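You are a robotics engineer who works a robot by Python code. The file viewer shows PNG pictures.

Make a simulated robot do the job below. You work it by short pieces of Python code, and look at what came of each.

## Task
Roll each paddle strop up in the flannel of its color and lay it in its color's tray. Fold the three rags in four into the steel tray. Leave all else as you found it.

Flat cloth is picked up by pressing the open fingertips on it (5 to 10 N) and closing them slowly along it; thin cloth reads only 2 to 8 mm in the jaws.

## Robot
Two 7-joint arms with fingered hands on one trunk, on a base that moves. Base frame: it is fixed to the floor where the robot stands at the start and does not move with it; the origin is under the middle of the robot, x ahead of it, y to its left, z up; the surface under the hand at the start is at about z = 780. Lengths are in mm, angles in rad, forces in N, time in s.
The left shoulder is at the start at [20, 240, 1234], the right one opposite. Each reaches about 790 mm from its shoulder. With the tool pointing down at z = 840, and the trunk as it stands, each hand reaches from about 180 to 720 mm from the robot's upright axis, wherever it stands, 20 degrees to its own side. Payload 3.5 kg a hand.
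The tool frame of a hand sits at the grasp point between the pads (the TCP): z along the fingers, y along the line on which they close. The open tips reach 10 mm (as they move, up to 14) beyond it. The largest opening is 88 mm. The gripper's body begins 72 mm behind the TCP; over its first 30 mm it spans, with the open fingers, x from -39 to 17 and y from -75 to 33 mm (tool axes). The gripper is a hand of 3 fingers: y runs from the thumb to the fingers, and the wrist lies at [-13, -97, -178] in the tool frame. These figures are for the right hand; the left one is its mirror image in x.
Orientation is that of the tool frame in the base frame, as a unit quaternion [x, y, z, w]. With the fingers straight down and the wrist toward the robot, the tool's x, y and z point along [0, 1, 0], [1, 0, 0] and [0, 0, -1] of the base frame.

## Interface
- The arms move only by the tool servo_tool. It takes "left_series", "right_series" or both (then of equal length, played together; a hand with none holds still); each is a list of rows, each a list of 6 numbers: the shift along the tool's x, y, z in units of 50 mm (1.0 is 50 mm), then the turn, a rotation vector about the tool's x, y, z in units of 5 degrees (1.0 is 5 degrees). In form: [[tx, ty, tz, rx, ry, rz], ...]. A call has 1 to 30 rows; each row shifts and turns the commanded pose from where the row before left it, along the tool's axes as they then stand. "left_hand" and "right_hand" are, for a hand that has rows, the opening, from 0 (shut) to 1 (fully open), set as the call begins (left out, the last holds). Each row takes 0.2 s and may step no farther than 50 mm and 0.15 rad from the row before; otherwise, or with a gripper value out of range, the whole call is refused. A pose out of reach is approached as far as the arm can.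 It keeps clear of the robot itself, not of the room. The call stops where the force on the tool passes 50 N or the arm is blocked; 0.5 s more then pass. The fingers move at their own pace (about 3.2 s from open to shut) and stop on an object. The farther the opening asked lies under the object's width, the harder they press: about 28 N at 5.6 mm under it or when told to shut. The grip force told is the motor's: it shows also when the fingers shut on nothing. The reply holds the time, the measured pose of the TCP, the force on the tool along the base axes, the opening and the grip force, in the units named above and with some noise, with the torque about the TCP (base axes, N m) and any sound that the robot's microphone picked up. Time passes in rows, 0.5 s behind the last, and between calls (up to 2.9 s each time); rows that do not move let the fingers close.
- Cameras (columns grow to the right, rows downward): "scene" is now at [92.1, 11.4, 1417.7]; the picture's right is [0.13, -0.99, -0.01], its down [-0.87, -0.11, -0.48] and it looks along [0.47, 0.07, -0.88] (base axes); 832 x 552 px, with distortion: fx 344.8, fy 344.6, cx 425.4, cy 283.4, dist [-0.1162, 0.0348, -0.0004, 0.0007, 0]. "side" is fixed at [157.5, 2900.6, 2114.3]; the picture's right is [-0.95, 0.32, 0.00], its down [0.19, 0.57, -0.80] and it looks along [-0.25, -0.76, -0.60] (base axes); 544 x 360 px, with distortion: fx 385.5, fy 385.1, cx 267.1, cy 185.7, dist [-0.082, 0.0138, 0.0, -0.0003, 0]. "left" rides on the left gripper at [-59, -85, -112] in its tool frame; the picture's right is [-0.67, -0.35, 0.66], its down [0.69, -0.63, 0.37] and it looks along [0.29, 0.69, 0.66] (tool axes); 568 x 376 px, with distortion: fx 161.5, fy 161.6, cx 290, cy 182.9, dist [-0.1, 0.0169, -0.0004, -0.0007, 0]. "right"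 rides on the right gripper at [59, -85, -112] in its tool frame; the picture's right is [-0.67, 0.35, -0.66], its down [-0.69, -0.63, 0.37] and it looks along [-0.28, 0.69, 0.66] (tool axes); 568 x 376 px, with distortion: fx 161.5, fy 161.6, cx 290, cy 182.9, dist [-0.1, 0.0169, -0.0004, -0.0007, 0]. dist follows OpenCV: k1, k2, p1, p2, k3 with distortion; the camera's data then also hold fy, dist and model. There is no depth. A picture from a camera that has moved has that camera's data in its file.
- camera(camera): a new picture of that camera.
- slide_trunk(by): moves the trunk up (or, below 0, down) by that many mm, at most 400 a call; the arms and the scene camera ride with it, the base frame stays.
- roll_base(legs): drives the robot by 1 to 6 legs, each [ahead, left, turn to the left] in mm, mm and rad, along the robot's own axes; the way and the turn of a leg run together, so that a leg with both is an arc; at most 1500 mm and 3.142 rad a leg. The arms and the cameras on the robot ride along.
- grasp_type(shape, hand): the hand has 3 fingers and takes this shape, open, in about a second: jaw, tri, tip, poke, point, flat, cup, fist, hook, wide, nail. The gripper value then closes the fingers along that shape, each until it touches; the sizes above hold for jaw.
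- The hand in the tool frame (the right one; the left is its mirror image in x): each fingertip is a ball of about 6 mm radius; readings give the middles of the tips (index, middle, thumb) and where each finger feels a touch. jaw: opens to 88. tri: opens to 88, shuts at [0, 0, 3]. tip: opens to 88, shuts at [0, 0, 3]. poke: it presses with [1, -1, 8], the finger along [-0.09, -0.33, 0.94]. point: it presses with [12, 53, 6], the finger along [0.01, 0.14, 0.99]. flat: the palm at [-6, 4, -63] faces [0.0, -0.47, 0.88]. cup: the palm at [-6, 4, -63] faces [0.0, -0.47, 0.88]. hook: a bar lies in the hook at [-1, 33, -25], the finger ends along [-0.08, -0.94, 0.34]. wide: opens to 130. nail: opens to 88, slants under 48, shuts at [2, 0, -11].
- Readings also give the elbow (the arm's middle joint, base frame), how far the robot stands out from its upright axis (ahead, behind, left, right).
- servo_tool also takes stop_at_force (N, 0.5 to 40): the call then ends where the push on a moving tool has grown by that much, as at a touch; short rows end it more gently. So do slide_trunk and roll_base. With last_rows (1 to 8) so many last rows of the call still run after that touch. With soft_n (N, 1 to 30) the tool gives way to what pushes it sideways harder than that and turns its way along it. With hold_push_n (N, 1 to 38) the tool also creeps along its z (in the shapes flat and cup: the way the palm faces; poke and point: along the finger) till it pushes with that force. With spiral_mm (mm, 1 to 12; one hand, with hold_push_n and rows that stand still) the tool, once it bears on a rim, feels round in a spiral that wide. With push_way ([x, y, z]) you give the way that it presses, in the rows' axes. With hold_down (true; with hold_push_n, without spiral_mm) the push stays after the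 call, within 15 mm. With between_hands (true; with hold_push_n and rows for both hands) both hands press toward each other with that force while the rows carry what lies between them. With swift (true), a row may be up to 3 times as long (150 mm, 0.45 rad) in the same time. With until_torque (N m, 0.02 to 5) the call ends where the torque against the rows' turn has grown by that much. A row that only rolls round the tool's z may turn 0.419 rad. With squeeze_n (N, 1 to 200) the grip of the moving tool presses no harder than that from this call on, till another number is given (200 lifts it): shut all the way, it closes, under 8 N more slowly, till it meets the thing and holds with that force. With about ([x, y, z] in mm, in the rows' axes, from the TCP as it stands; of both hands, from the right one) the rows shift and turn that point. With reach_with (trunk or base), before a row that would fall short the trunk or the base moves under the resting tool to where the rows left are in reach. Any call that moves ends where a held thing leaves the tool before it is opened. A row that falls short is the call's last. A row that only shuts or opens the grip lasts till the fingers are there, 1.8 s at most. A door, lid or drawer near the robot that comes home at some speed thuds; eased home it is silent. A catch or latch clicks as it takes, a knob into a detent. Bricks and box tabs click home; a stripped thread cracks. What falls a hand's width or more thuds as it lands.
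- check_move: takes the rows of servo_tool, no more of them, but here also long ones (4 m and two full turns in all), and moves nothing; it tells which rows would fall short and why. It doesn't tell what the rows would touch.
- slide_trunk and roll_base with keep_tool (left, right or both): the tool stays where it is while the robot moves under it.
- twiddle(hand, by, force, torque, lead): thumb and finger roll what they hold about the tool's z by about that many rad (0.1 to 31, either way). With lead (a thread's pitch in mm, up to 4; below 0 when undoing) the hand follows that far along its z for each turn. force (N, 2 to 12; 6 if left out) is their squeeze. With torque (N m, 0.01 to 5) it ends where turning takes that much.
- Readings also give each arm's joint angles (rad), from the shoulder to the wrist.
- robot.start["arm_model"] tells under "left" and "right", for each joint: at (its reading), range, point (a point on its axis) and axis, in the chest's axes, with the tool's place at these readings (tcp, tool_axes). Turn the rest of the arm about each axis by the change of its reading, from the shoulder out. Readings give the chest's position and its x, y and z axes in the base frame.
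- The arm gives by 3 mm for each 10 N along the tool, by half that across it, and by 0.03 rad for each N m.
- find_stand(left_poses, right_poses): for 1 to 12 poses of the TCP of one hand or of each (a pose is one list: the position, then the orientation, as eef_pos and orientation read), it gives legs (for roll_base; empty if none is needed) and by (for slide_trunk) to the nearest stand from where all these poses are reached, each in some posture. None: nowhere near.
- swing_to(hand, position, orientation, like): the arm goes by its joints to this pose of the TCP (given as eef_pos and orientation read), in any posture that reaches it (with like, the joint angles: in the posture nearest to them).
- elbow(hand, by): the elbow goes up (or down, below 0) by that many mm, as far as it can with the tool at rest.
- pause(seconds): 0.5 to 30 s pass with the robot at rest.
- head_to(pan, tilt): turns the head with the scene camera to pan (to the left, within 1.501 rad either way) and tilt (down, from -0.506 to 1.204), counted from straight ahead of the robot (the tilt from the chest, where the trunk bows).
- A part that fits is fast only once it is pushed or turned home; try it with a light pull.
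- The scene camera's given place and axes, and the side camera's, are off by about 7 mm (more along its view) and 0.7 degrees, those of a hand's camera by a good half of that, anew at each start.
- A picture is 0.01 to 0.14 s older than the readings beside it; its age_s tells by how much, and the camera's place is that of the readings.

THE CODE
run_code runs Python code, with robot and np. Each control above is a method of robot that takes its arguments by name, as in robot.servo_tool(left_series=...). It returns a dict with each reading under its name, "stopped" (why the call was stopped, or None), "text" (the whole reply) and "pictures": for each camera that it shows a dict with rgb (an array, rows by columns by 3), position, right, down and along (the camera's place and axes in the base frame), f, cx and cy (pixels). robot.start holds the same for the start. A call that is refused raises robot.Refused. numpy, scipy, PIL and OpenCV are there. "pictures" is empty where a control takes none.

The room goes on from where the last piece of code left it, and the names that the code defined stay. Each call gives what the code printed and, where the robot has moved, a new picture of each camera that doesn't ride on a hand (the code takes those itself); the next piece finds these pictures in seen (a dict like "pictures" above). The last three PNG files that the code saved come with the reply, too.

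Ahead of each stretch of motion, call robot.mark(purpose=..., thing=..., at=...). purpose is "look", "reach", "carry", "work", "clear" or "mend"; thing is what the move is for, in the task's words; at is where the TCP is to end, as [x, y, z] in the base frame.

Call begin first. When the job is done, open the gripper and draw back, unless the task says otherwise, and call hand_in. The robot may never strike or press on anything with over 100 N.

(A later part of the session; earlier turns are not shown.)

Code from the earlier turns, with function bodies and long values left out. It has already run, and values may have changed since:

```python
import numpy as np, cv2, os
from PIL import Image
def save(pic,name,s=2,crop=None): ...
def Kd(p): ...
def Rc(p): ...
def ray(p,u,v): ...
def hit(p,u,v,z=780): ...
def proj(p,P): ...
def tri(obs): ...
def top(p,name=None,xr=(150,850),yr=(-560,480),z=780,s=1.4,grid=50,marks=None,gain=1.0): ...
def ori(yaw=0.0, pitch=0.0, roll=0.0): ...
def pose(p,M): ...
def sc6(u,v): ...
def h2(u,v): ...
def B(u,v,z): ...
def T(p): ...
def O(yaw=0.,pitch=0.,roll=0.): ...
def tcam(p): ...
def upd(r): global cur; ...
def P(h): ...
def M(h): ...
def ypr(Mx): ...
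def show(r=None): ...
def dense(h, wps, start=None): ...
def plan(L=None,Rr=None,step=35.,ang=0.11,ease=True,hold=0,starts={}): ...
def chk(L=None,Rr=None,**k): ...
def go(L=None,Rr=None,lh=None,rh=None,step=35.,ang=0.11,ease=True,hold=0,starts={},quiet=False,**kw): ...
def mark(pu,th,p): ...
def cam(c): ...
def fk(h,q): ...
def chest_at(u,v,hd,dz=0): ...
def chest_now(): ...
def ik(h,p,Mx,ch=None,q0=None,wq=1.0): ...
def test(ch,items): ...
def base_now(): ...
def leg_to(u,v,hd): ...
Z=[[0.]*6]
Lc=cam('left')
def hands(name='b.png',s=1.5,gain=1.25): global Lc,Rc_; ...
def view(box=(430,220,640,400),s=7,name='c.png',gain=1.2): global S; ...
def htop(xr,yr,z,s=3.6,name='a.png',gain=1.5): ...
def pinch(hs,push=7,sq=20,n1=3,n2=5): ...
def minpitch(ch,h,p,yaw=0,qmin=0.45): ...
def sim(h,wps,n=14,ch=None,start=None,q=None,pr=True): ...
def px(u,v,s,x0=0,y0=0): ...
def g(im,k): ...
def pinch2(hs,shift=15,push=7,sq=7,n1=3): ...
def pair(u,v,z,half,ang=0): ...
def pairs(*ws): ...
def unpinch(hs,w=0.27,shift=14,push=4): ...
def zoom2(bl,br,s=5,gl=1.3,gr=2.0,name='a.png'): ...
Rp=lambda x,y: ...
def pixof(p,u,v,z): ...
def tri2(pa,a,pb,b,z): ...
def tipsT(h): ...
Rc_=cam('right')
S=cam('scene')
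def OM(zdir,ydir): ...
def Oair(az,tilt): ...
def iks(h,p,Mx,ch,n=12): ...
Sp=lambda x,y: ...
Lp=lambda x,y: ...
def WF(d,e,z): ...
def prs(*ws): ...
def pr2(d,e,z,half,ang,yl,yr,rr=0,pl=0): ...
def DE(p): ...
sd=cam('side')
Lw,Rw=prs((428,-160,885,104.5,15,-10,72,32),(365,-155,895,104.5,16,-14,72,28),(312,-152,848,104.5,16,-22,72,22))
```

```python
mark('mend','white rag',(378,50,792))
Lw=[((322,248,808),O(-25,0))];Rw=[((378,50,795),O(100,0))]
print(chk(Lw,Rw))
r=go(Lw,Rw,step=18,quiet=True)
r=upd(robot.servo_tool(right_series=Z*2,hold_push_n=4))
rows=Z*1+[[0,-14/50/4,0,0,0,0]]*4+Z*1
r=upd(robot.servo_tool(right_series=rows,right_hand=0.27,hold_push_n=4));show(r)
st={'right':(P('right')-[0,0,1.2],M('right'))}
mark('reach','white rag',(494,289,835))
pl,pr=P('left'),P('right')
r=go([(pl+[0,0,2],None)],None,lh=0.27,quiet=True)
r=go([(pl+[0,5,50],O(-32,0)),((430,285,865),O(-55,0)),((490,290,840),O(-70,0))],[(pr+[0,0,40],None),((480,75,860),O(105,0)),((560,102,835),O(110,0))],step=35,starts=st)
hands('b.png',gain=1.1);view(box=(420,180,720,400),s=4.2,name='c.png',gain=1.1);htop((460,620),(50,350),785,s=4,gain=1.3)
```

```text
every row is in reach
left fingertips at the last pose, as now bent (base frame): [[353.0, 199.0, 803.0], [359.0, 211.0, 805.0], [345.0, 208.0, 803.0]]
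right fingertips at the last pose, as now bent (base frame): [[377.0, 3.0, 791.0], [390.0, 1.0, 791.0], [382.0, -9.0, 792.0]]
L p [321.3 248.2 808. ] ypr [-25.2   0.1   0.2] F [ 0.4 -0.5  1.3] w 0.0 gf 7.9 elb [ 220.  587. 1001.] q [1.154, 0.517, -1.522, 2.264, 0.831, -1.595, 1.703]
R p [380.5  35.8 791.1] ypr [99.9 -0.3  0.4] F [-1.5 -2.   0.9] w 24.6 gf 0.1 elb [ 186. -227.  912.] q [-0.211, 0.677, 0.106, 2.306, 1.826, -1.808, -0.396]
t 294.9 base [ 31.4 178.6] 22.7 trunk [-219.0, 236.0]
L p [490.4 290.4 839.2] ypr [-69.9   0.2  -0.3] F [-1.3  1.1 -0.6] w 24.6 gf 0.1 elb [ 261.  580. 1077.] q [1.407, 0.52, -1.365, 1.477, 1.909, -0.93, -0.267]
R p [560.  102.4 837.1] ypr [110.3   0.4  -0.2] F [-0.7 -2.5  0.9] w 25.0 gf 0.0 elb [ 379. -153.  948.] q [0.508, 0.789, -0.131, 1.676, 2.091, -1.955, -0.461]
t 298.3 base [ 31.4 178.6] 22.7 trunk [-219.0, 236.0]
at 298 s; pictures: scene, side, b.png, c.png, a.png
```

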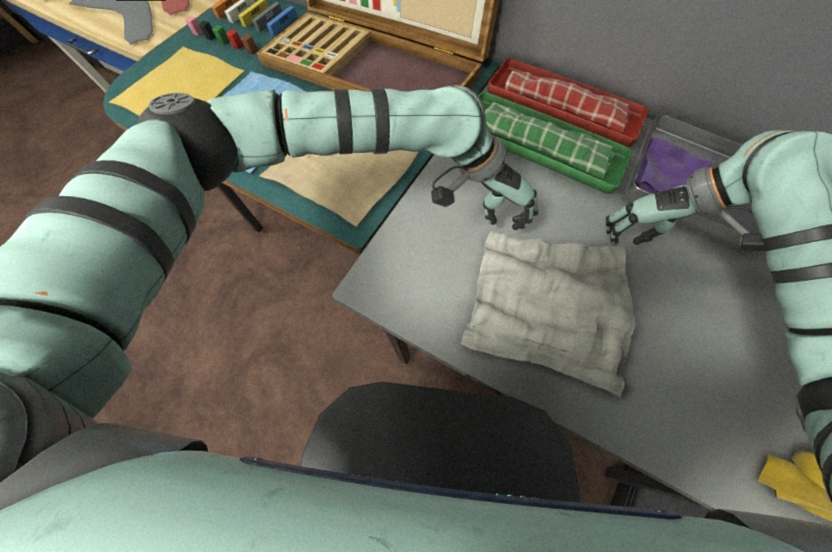

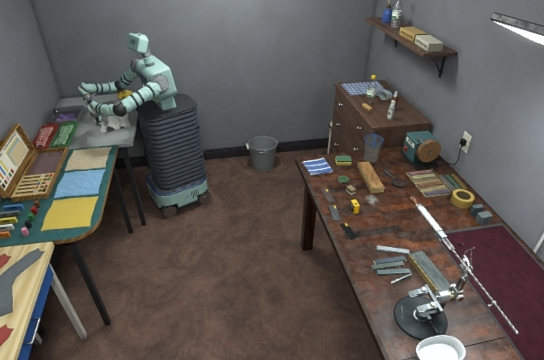

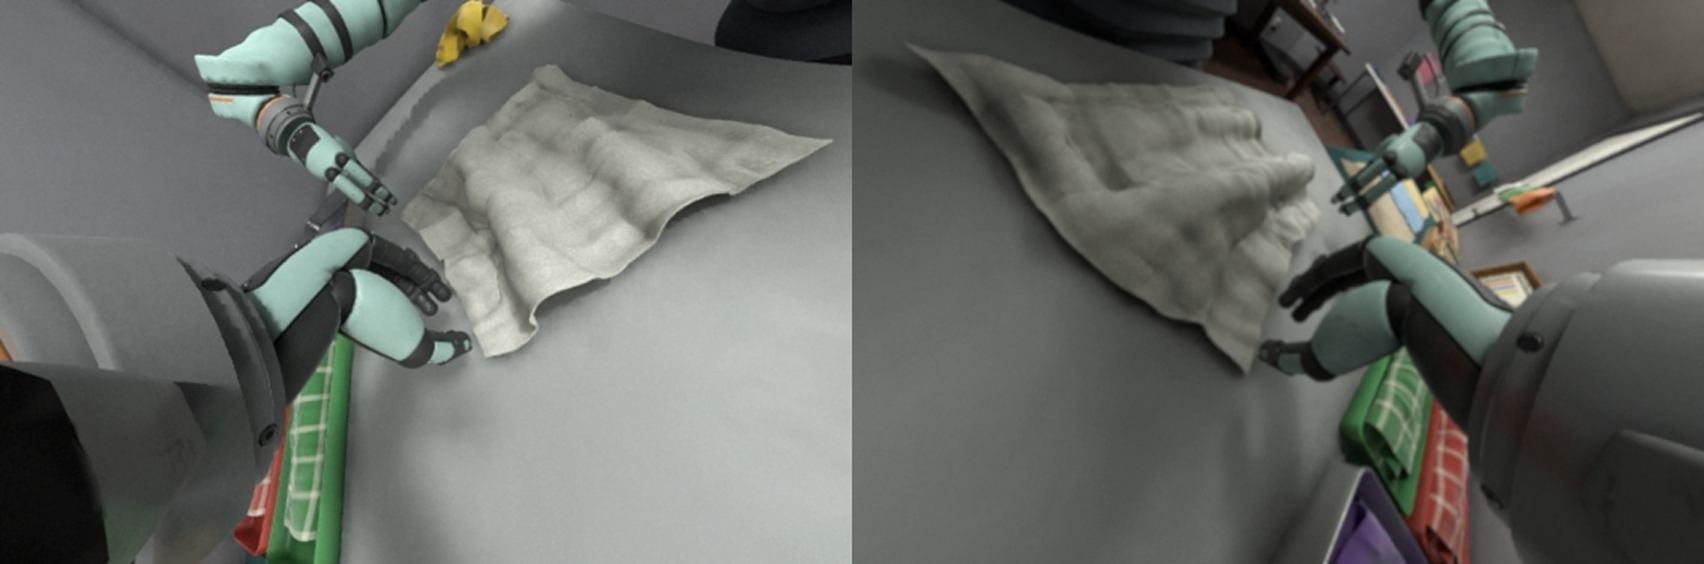

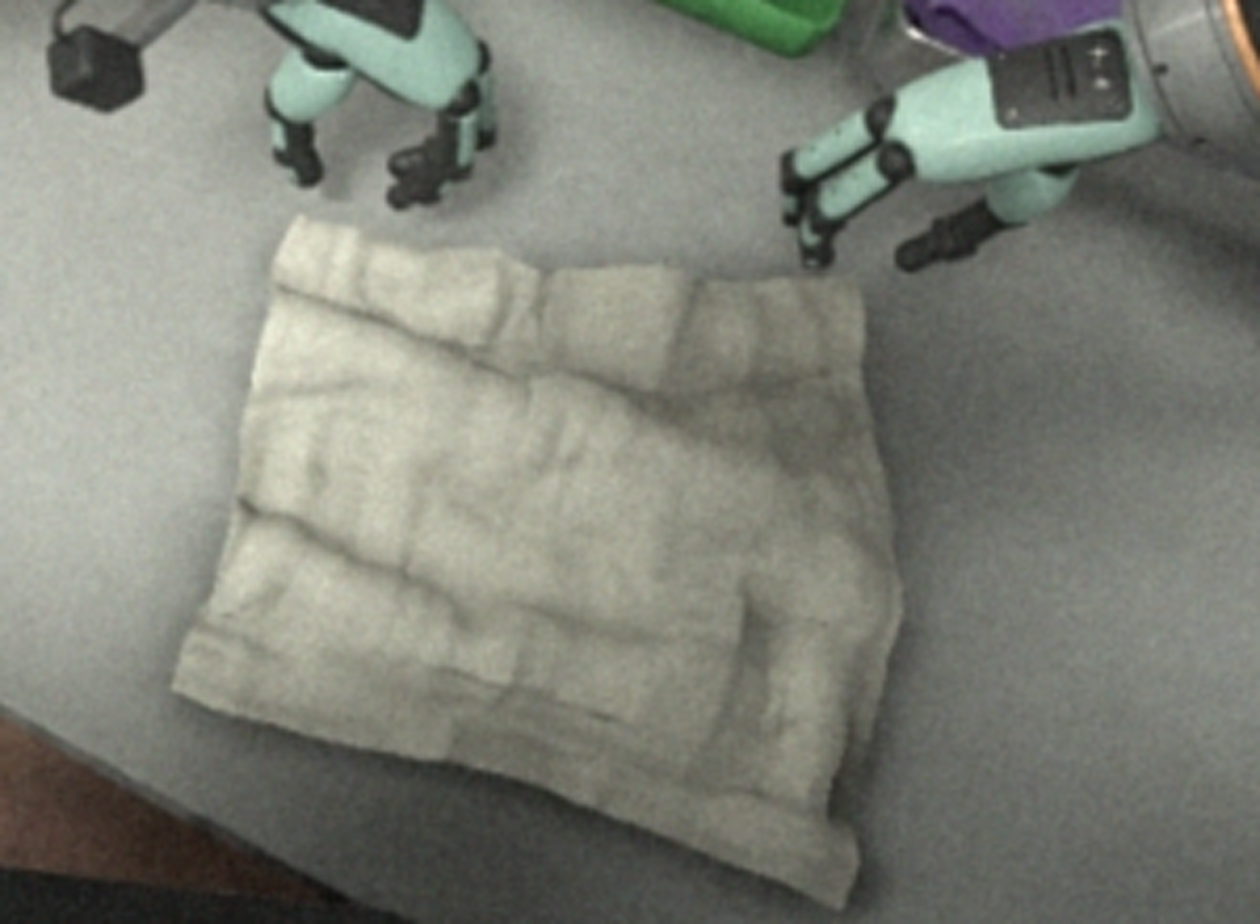

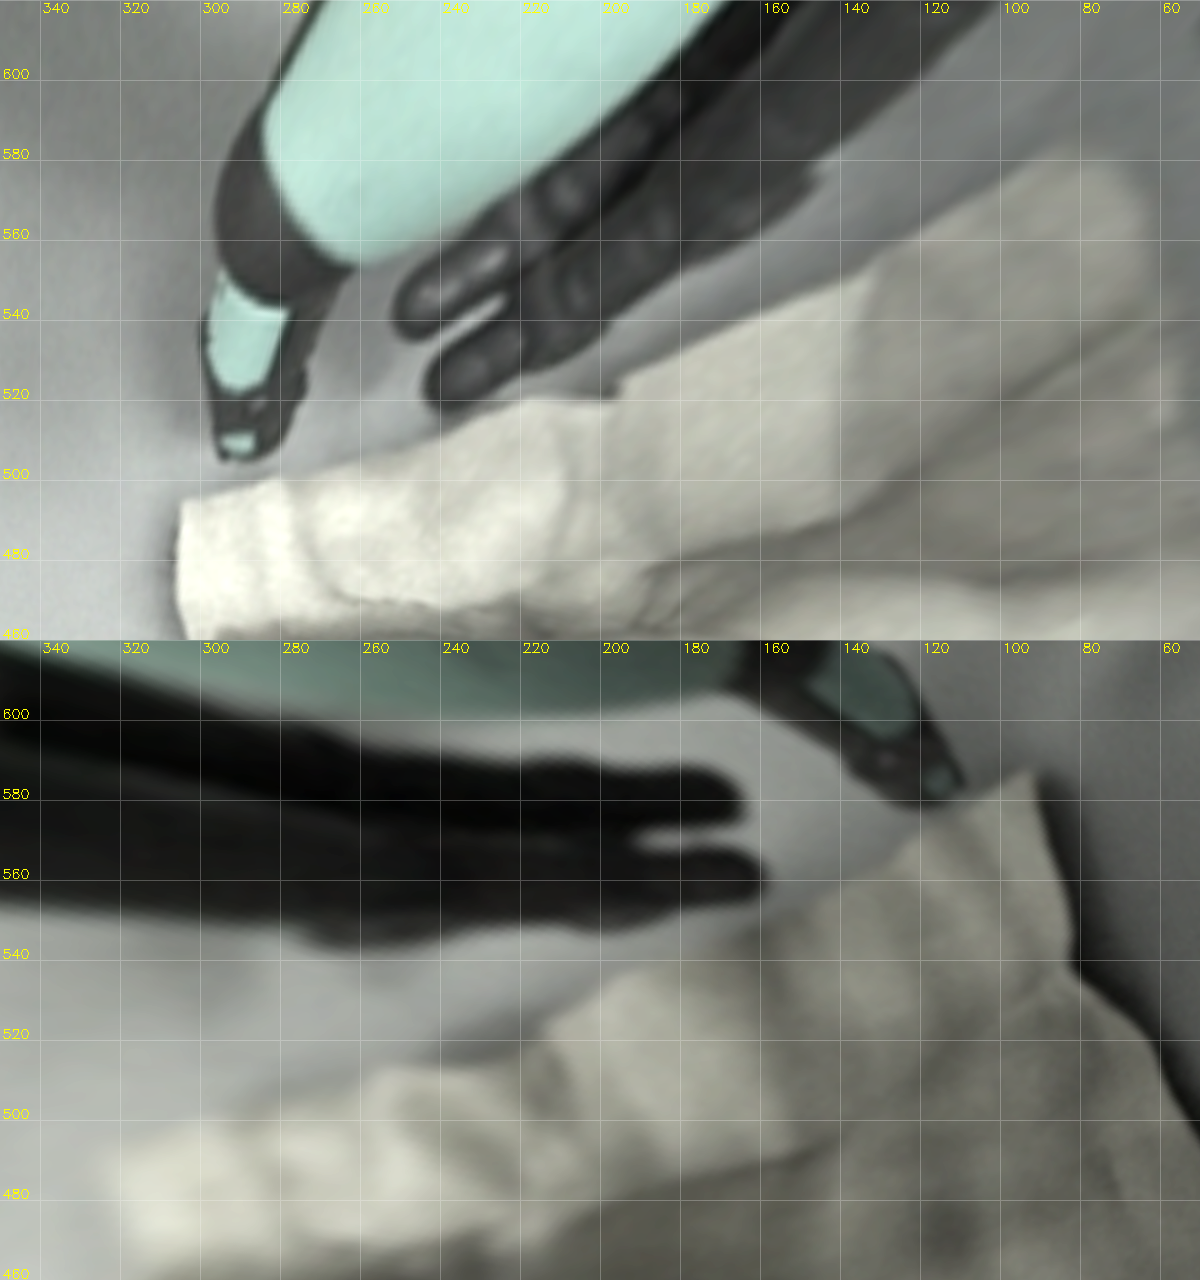

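```python
Sp=lambda x,y:(420+x/4.2,180+y/4.2)
print('G',tri([(S,*Sp(298,215)),(Lc,485/1.5,357/1.5)]))
print('F',tri([(S,*Sp(860,283)),(Rc_,(1247-852)/1.5,375/1.5)]))
print('E',tri([(S,*Sp(171,689)),(Lc,833/1.5,141/1.5)]),'K',tri([(S,*Sp(842,910)),(Rc_,(906-852)/1.5,43/1.5)]))
top(S,'a.png',xr=(280,620),yr=(-20,360),z=792,s=3,grid=20,gain=1.3);
```

```text
G (array([488.9, 308. , 797.8]), [1.193066301308519, 1.1930663013084515])
F (array([584.4,  86.3, 793.6]), [1.465034924064619, 1.46503492406455])
E (array([288.4, 261.6, 788.4]), [0.15145289023708733, 0.1514528902370633]) K (array([333.4,  15.4, 790.2]), [2.2808610229836703, 2.2808610229836037])
at 298 s; pictures: a.png
```

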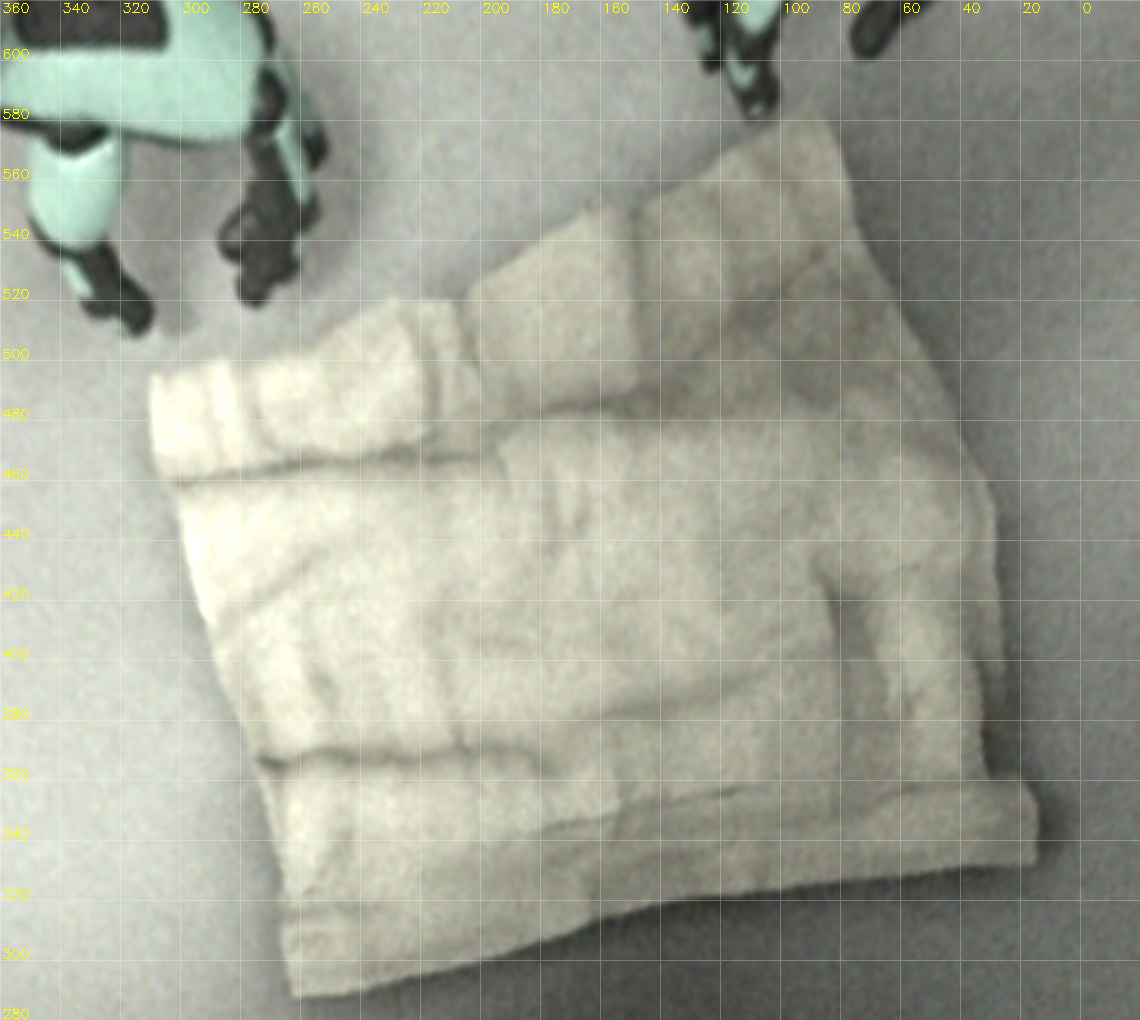

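```python
mark('reach','white rag',(485,283,793))
r=go([((485.5,283.5,812),O(-74,0)),((485,283,793),O(-75,0))],[((563.5,103.5,812),O(113,0)),((563.5,103.5,793),O(114,0))],step=18)
hands('b.png',gain=1.1)
a=top(Lc,None,xr=(440,530),yr=(230,330),z=783,s=8,grid=10,gain=1.1,marks=tipsT('left'));b=top(Rc_,None,xr=(520,610),yr=(50,150),z=783,s=8,grid=10,gain=1.7,marks=tipsT('right'))
Image.fromarray(np.hstack([a,b])).save('a.png')
```

```text
L p [484.4 283.  792.6] ypr [-74.9  -0.1  -0.2] F [-0.6  0.4  1.5] w 24.6 gf 0.1 elb [ 259.  563. 1044.] q [1.321, 0.442, -1.363, 1.372, 1.915, -0.942, -0.438]
R p [563.2 103.4 792.8] ypr [114.    0.1  -0. ] F [-0.3 -2.4  1.2] w 25.0 gf 0.1 elb [ 372. -135.  930.] q [0.503, 0.705, -0.141, 1.555, 2.025, -1.976, -0.609]
t 299.5 base [ 31.4 178.6] 22.7 trunk [-219.0, 236.0]
at 300 s; pictures: scene, side, b.png, a.png
```

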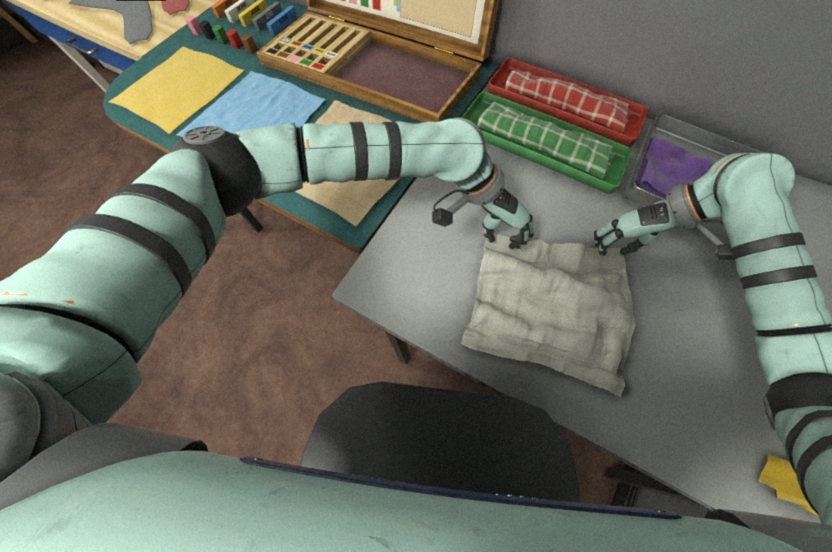

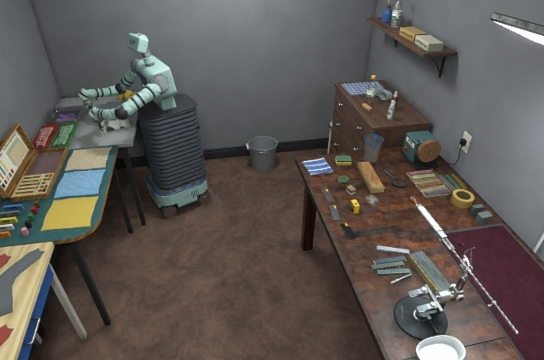

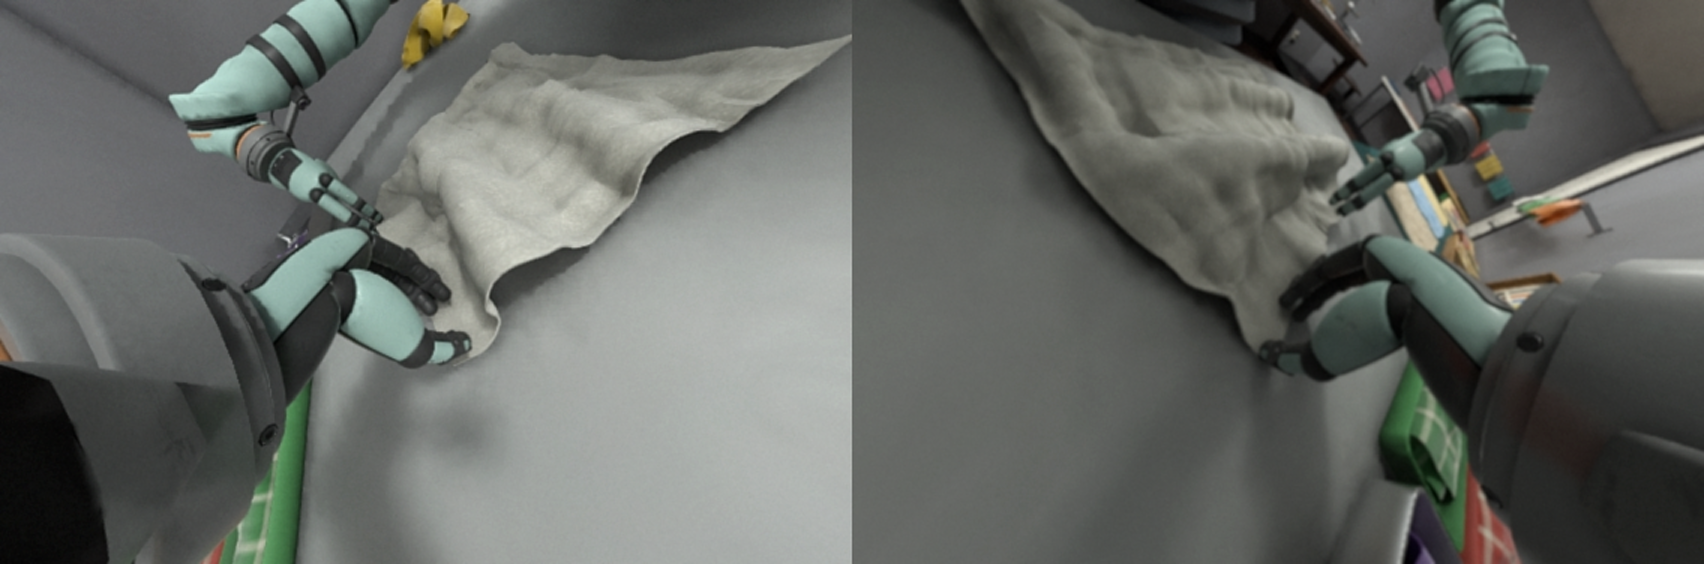

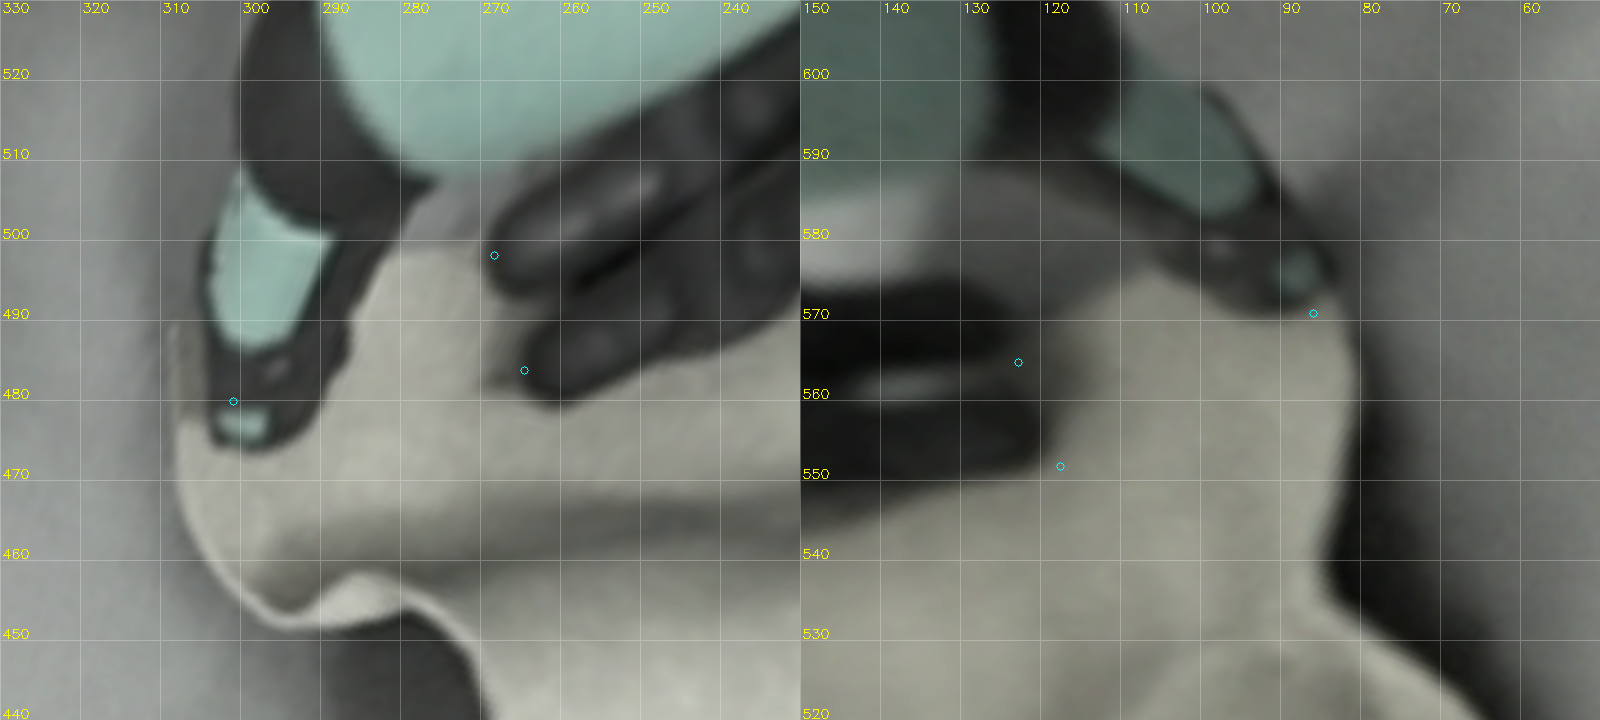

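```python
mark('work','white rag',(488,270,790))
st=pinch2(['left','right'],shift=13,push=7,sq=7.5)
c=DE((P('left')+P('right'))/2);print(c,np.linalg.norm(P('left')-P('right')))
Lw,Rw=prs((c[0],c[1],812,88,22,-94,91),(c[0]+2,c[1],860,93,21,-90,90))
mark('work','white rag',Lw[-1][0])
r=go(Lw,Rw,step=22,starts=st)
hands('b.png',gain=1.1);view(box=(420,150,720,400),s=4.2,name='c.png',gain=1.1)
```

```text
pressed [(array([484.2, 282.9, 790.8]), 4.6, 24.6), (array([562.9, 103.3, 790.8]), 5.8, 25.0)] None
shut [(array([487.5, 271.5, 791.7]), 7.8, 0.0, 7.6, [[-6.0, 5.5, 3.9], [9.4, 2.1, 3.9], [0.6, -7.4, 3.9]]), (array([557.7, 115.7, 791.7]), 7.4, 0.0, 7.9, [[5.6, 5.1, 4.0], [-8.8, 2.5, 4.1], [-0.3, -8.8, 4.4]])] None
[ 459. -176.  792.] 170.87624176578797
L p [492.  279.6 860. ] ypr [-69.3  -0.4   0.2] F [-0.4 -0.7 -0.6] w 0.0 gf 8.0 elb [ 266.  575. 1088.] q [1.45, 0.513, -1.353, 1.504, 1.887, -0.96, -0.176]
R p [558.1 106.6 859.5] ypr [111.   -0.1   0. ] F [-2.7  0.  -1.4] w 0.0 gf 7.4 elb [ 389. -157.  962.] q [0.552, 0.84, -0.162, 1.709, 2.147, -1.96, -0.405]
t 304.2 base [ 31.4 178.6] 22.7 trunk [-219.0, 236.0]
at 304 s; pictures: scene, side, b.png, c.png
```

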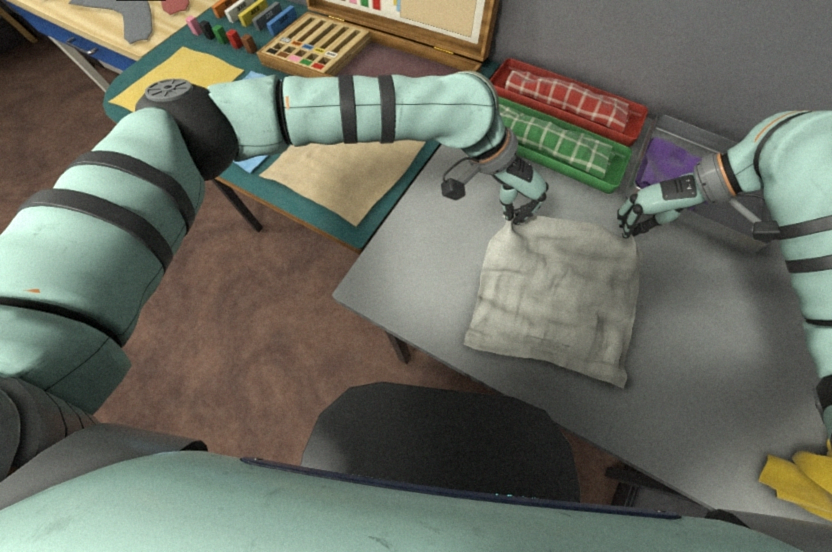

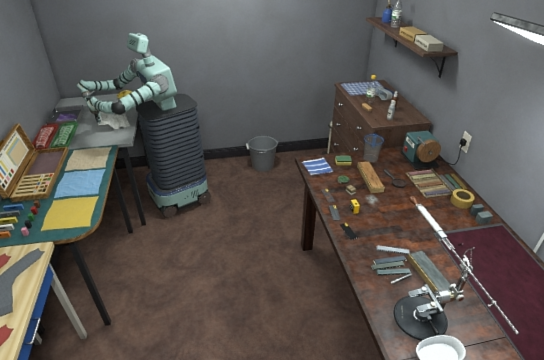

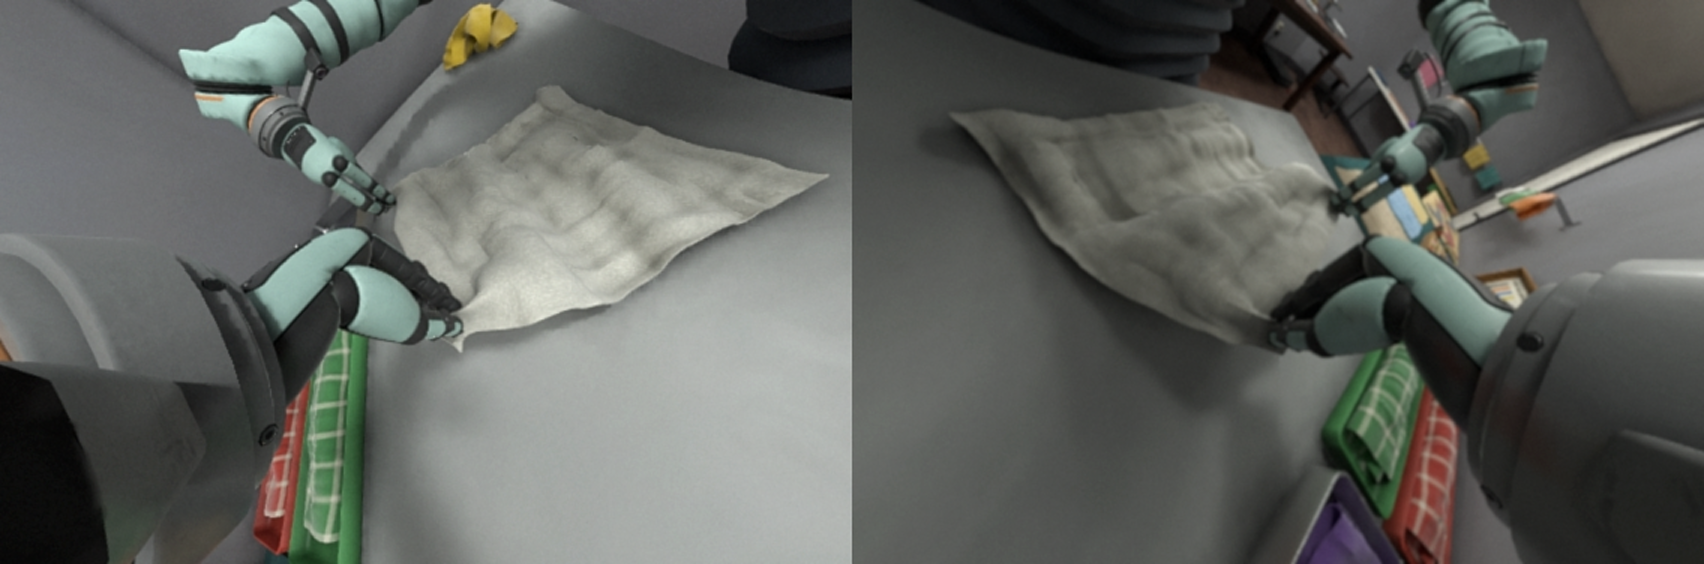

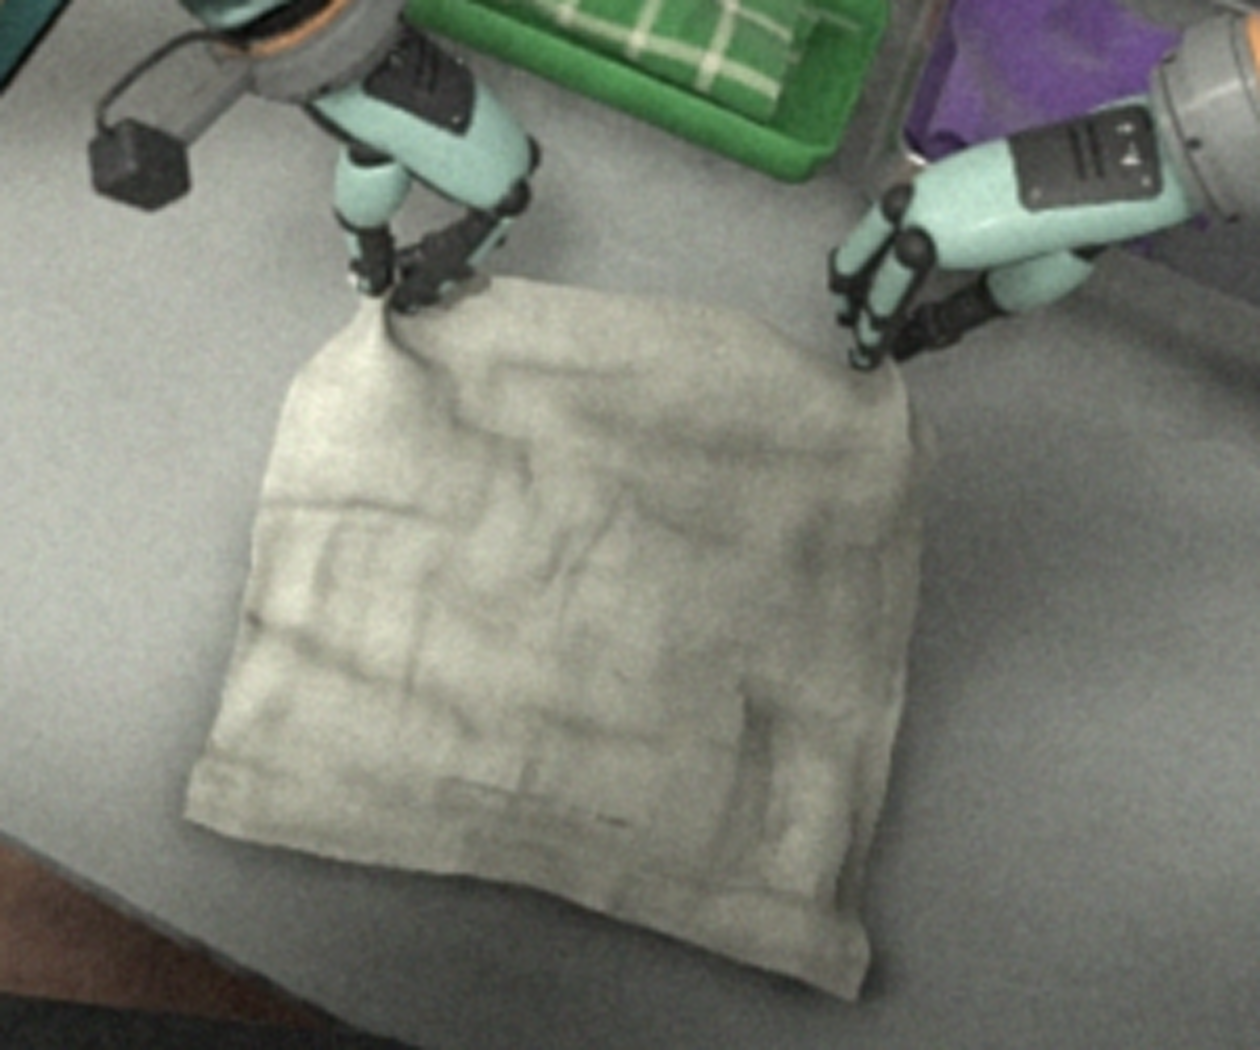

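```python
Lw,Rw=prs((480,-160,960,98,20,-90,90),(520,-140,1068,98.5,20,-90,90))
L2,R2=prs((482,-140,1028,98.5,20,-90,90),(420,-140,972,98.5,20,-90,90),(358,-140,912,98.5,20,-90,90))
print(chk(Lw+L2,Rw+R2))
mark('work','white rag',Lw[-1][0])
r=go(Lw,Rw,step=32)
hands('b.png',gain=1.1);view(box=(420,30,832,300),s=3.2,name='c.png',gain=1.1);sd=cam('side');save(g(sd['rgb'],1.3),'a.png',10,(60,45,150,140))
```

```text
every row is in reach
left fingertips at the last pose, as now bent (base frame): [[410.0, 221.0, 907.0], [425.0, 227.0, 907.0], [414.0, 233.0, 908.0]]
right fingertips at the last pose, as now bent (base frame): [[452.0, 39.0, 908.0], [467.0, 39.0, 907.0], [460.0, 28.0, 908.0]]
L p [ 530.3  343.2 1068.7] ypr [-69.8   0.3  -0.2] F [ 1.1 -3.2 -1.3] w 0.0 gf 8.1 elb [ 263.  587. 1201.] q [1.763, 0.66, -1.175, 1.321, 2.429, -1.396, -0.211]
R p [ 599.2  158.  1068.5] ypr [109.9   0.    0.2] F [-1.8  0.8 -2.1] w 0.0 gf 7.3 elb [ 475. -112. 1102.] q [1.164, 1.005, -0.368, 1.51, 2.548, -2.129, -0.042]
t 306.1 base [ 31.4 178.6] 22.7 trunk [-219.0, 236.0]
at 308 s; pictures: scene, side, b.png, c.png, a.png
```

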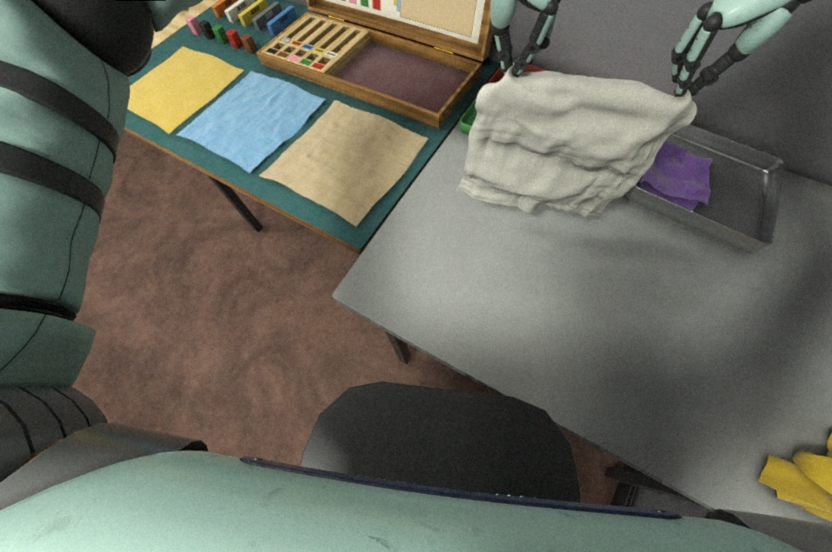

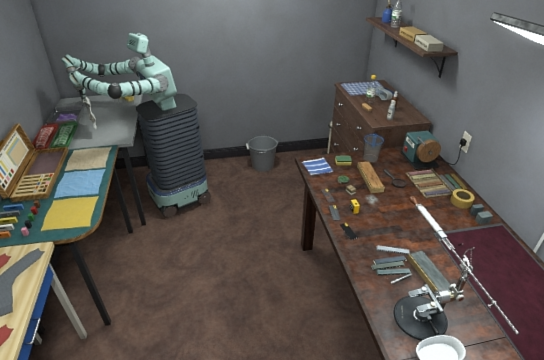

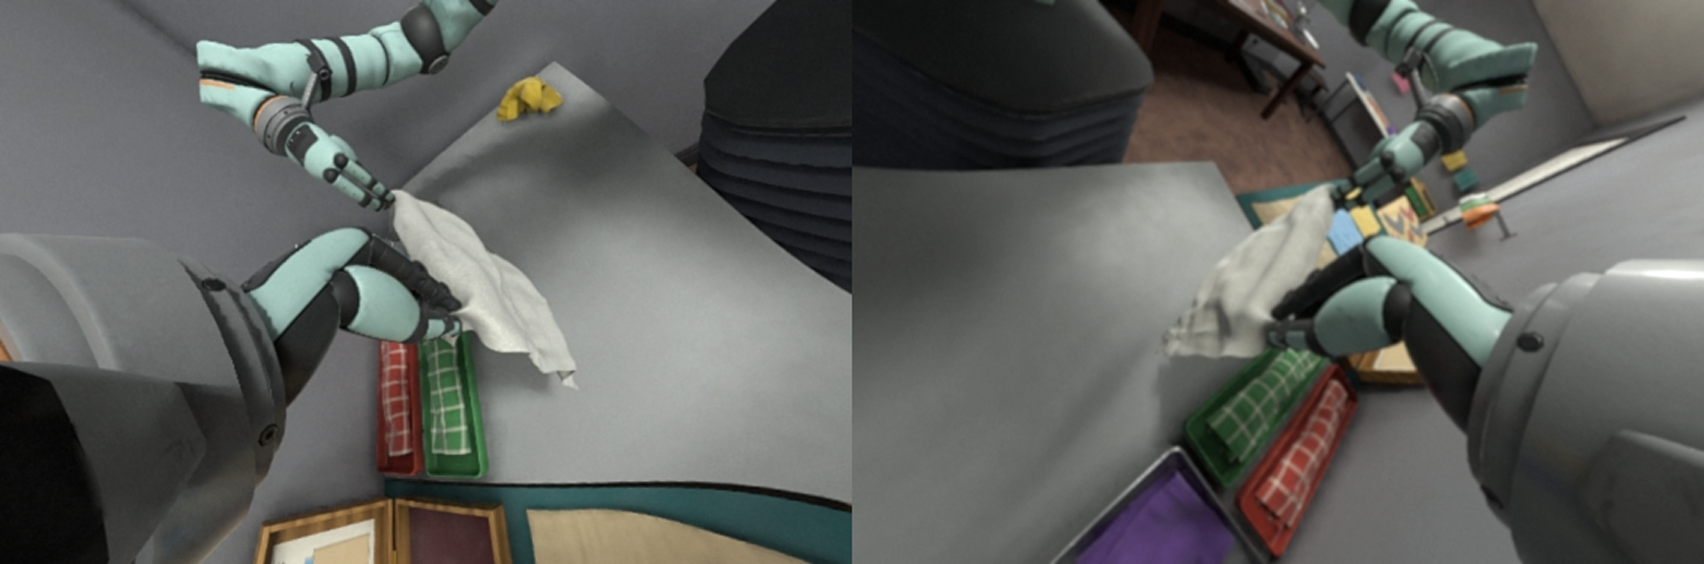

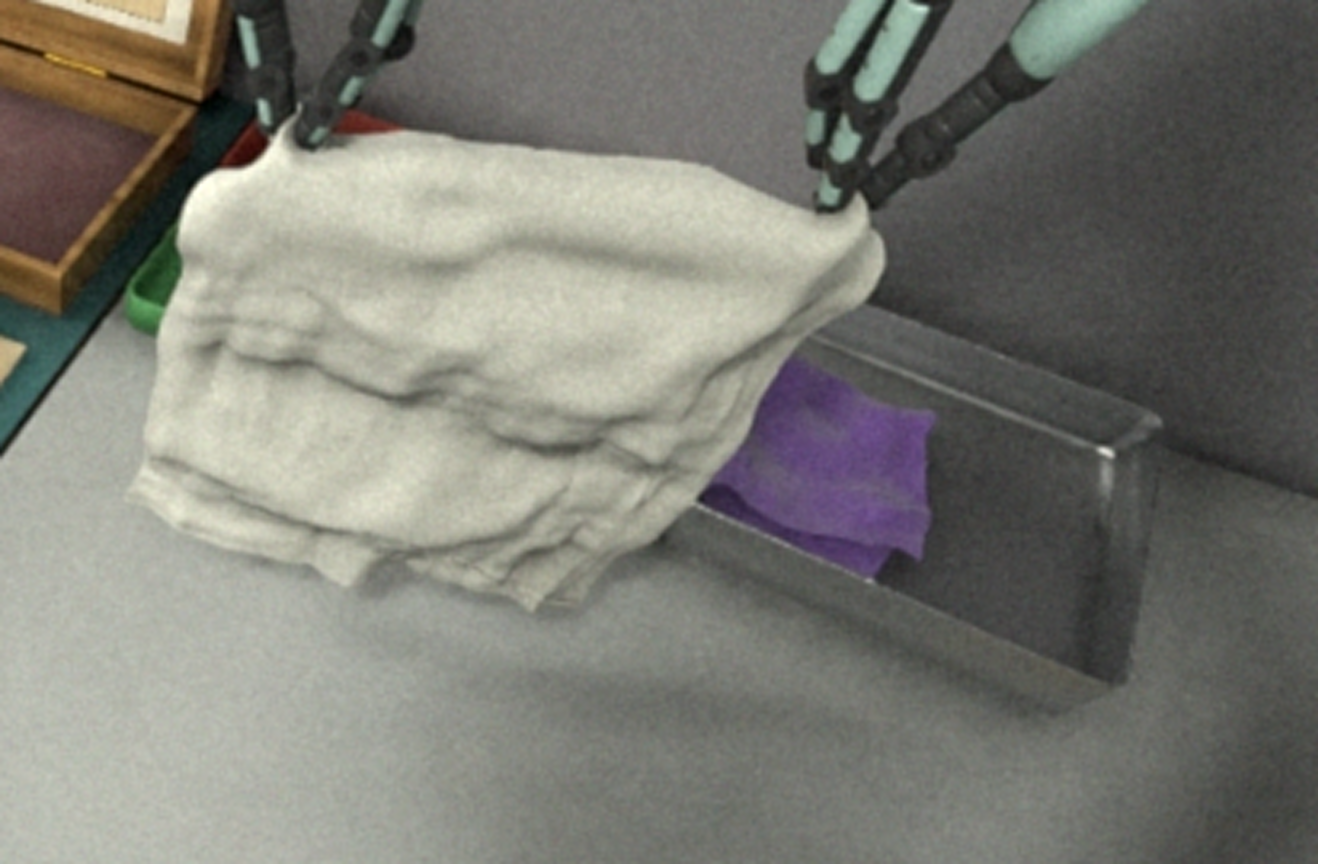

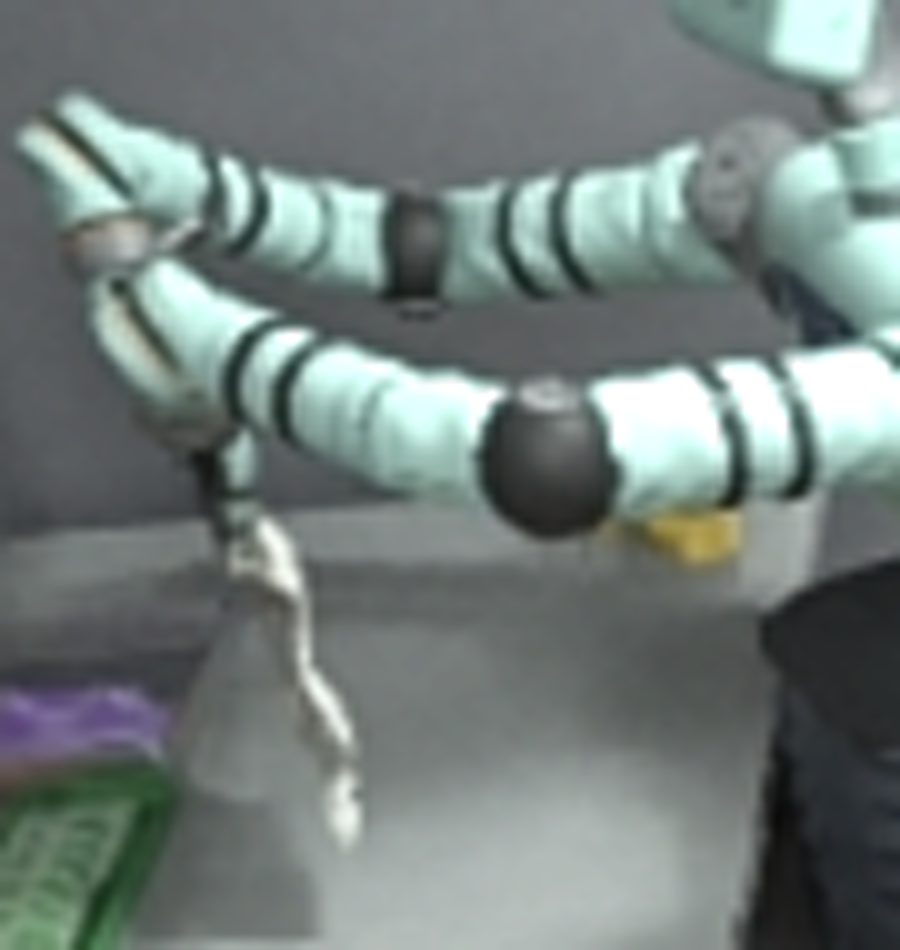

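```python
L2,R2=prs((497,-140,1022,99,20,-90,90),(440,-140,985,99,20,-90,90),(392,-140,945,99,20,-90,90),(358,-140,905,99,20,-90,90))
mark('work','white rag',L2[-1][0])
r=go(L2,R2,step=24)
hands('b.png',gain=1.1);view(box=(420,180,720,400),s=4.2,name='c.png',gain=1.1);sd=cam('side');save(g(sd['rgb'],1.3),'a.png',10,(70,65,160,150))
```

```text
L p [383.  281.7 904.6] ypr [-69.8   0.2   0.3] F [ 0.6 -2.8  1. ] w 0.0 gf 7.6 elb [ 230.  632. 1126.] q [1.496, 0.766, -1.388, 2.054, 1.667, -0.918, 0.232]
R p [449.6  94.6 904. ] ypr [109.9   0.2  -0.1] F [-0.3  0.2  1.4] w 0.0 gf 7.5 elb [ 346. -214.  971.] q [0.321, 0.965, -0.042, 2.21, 2.196, -1.876, -0.131]
t 310.8 base [ 31.4 178.6] 22.7 trunk [-219.0, 236.0]
at 311 s; pictures: scene, side, b.png, c.png, a.png
```

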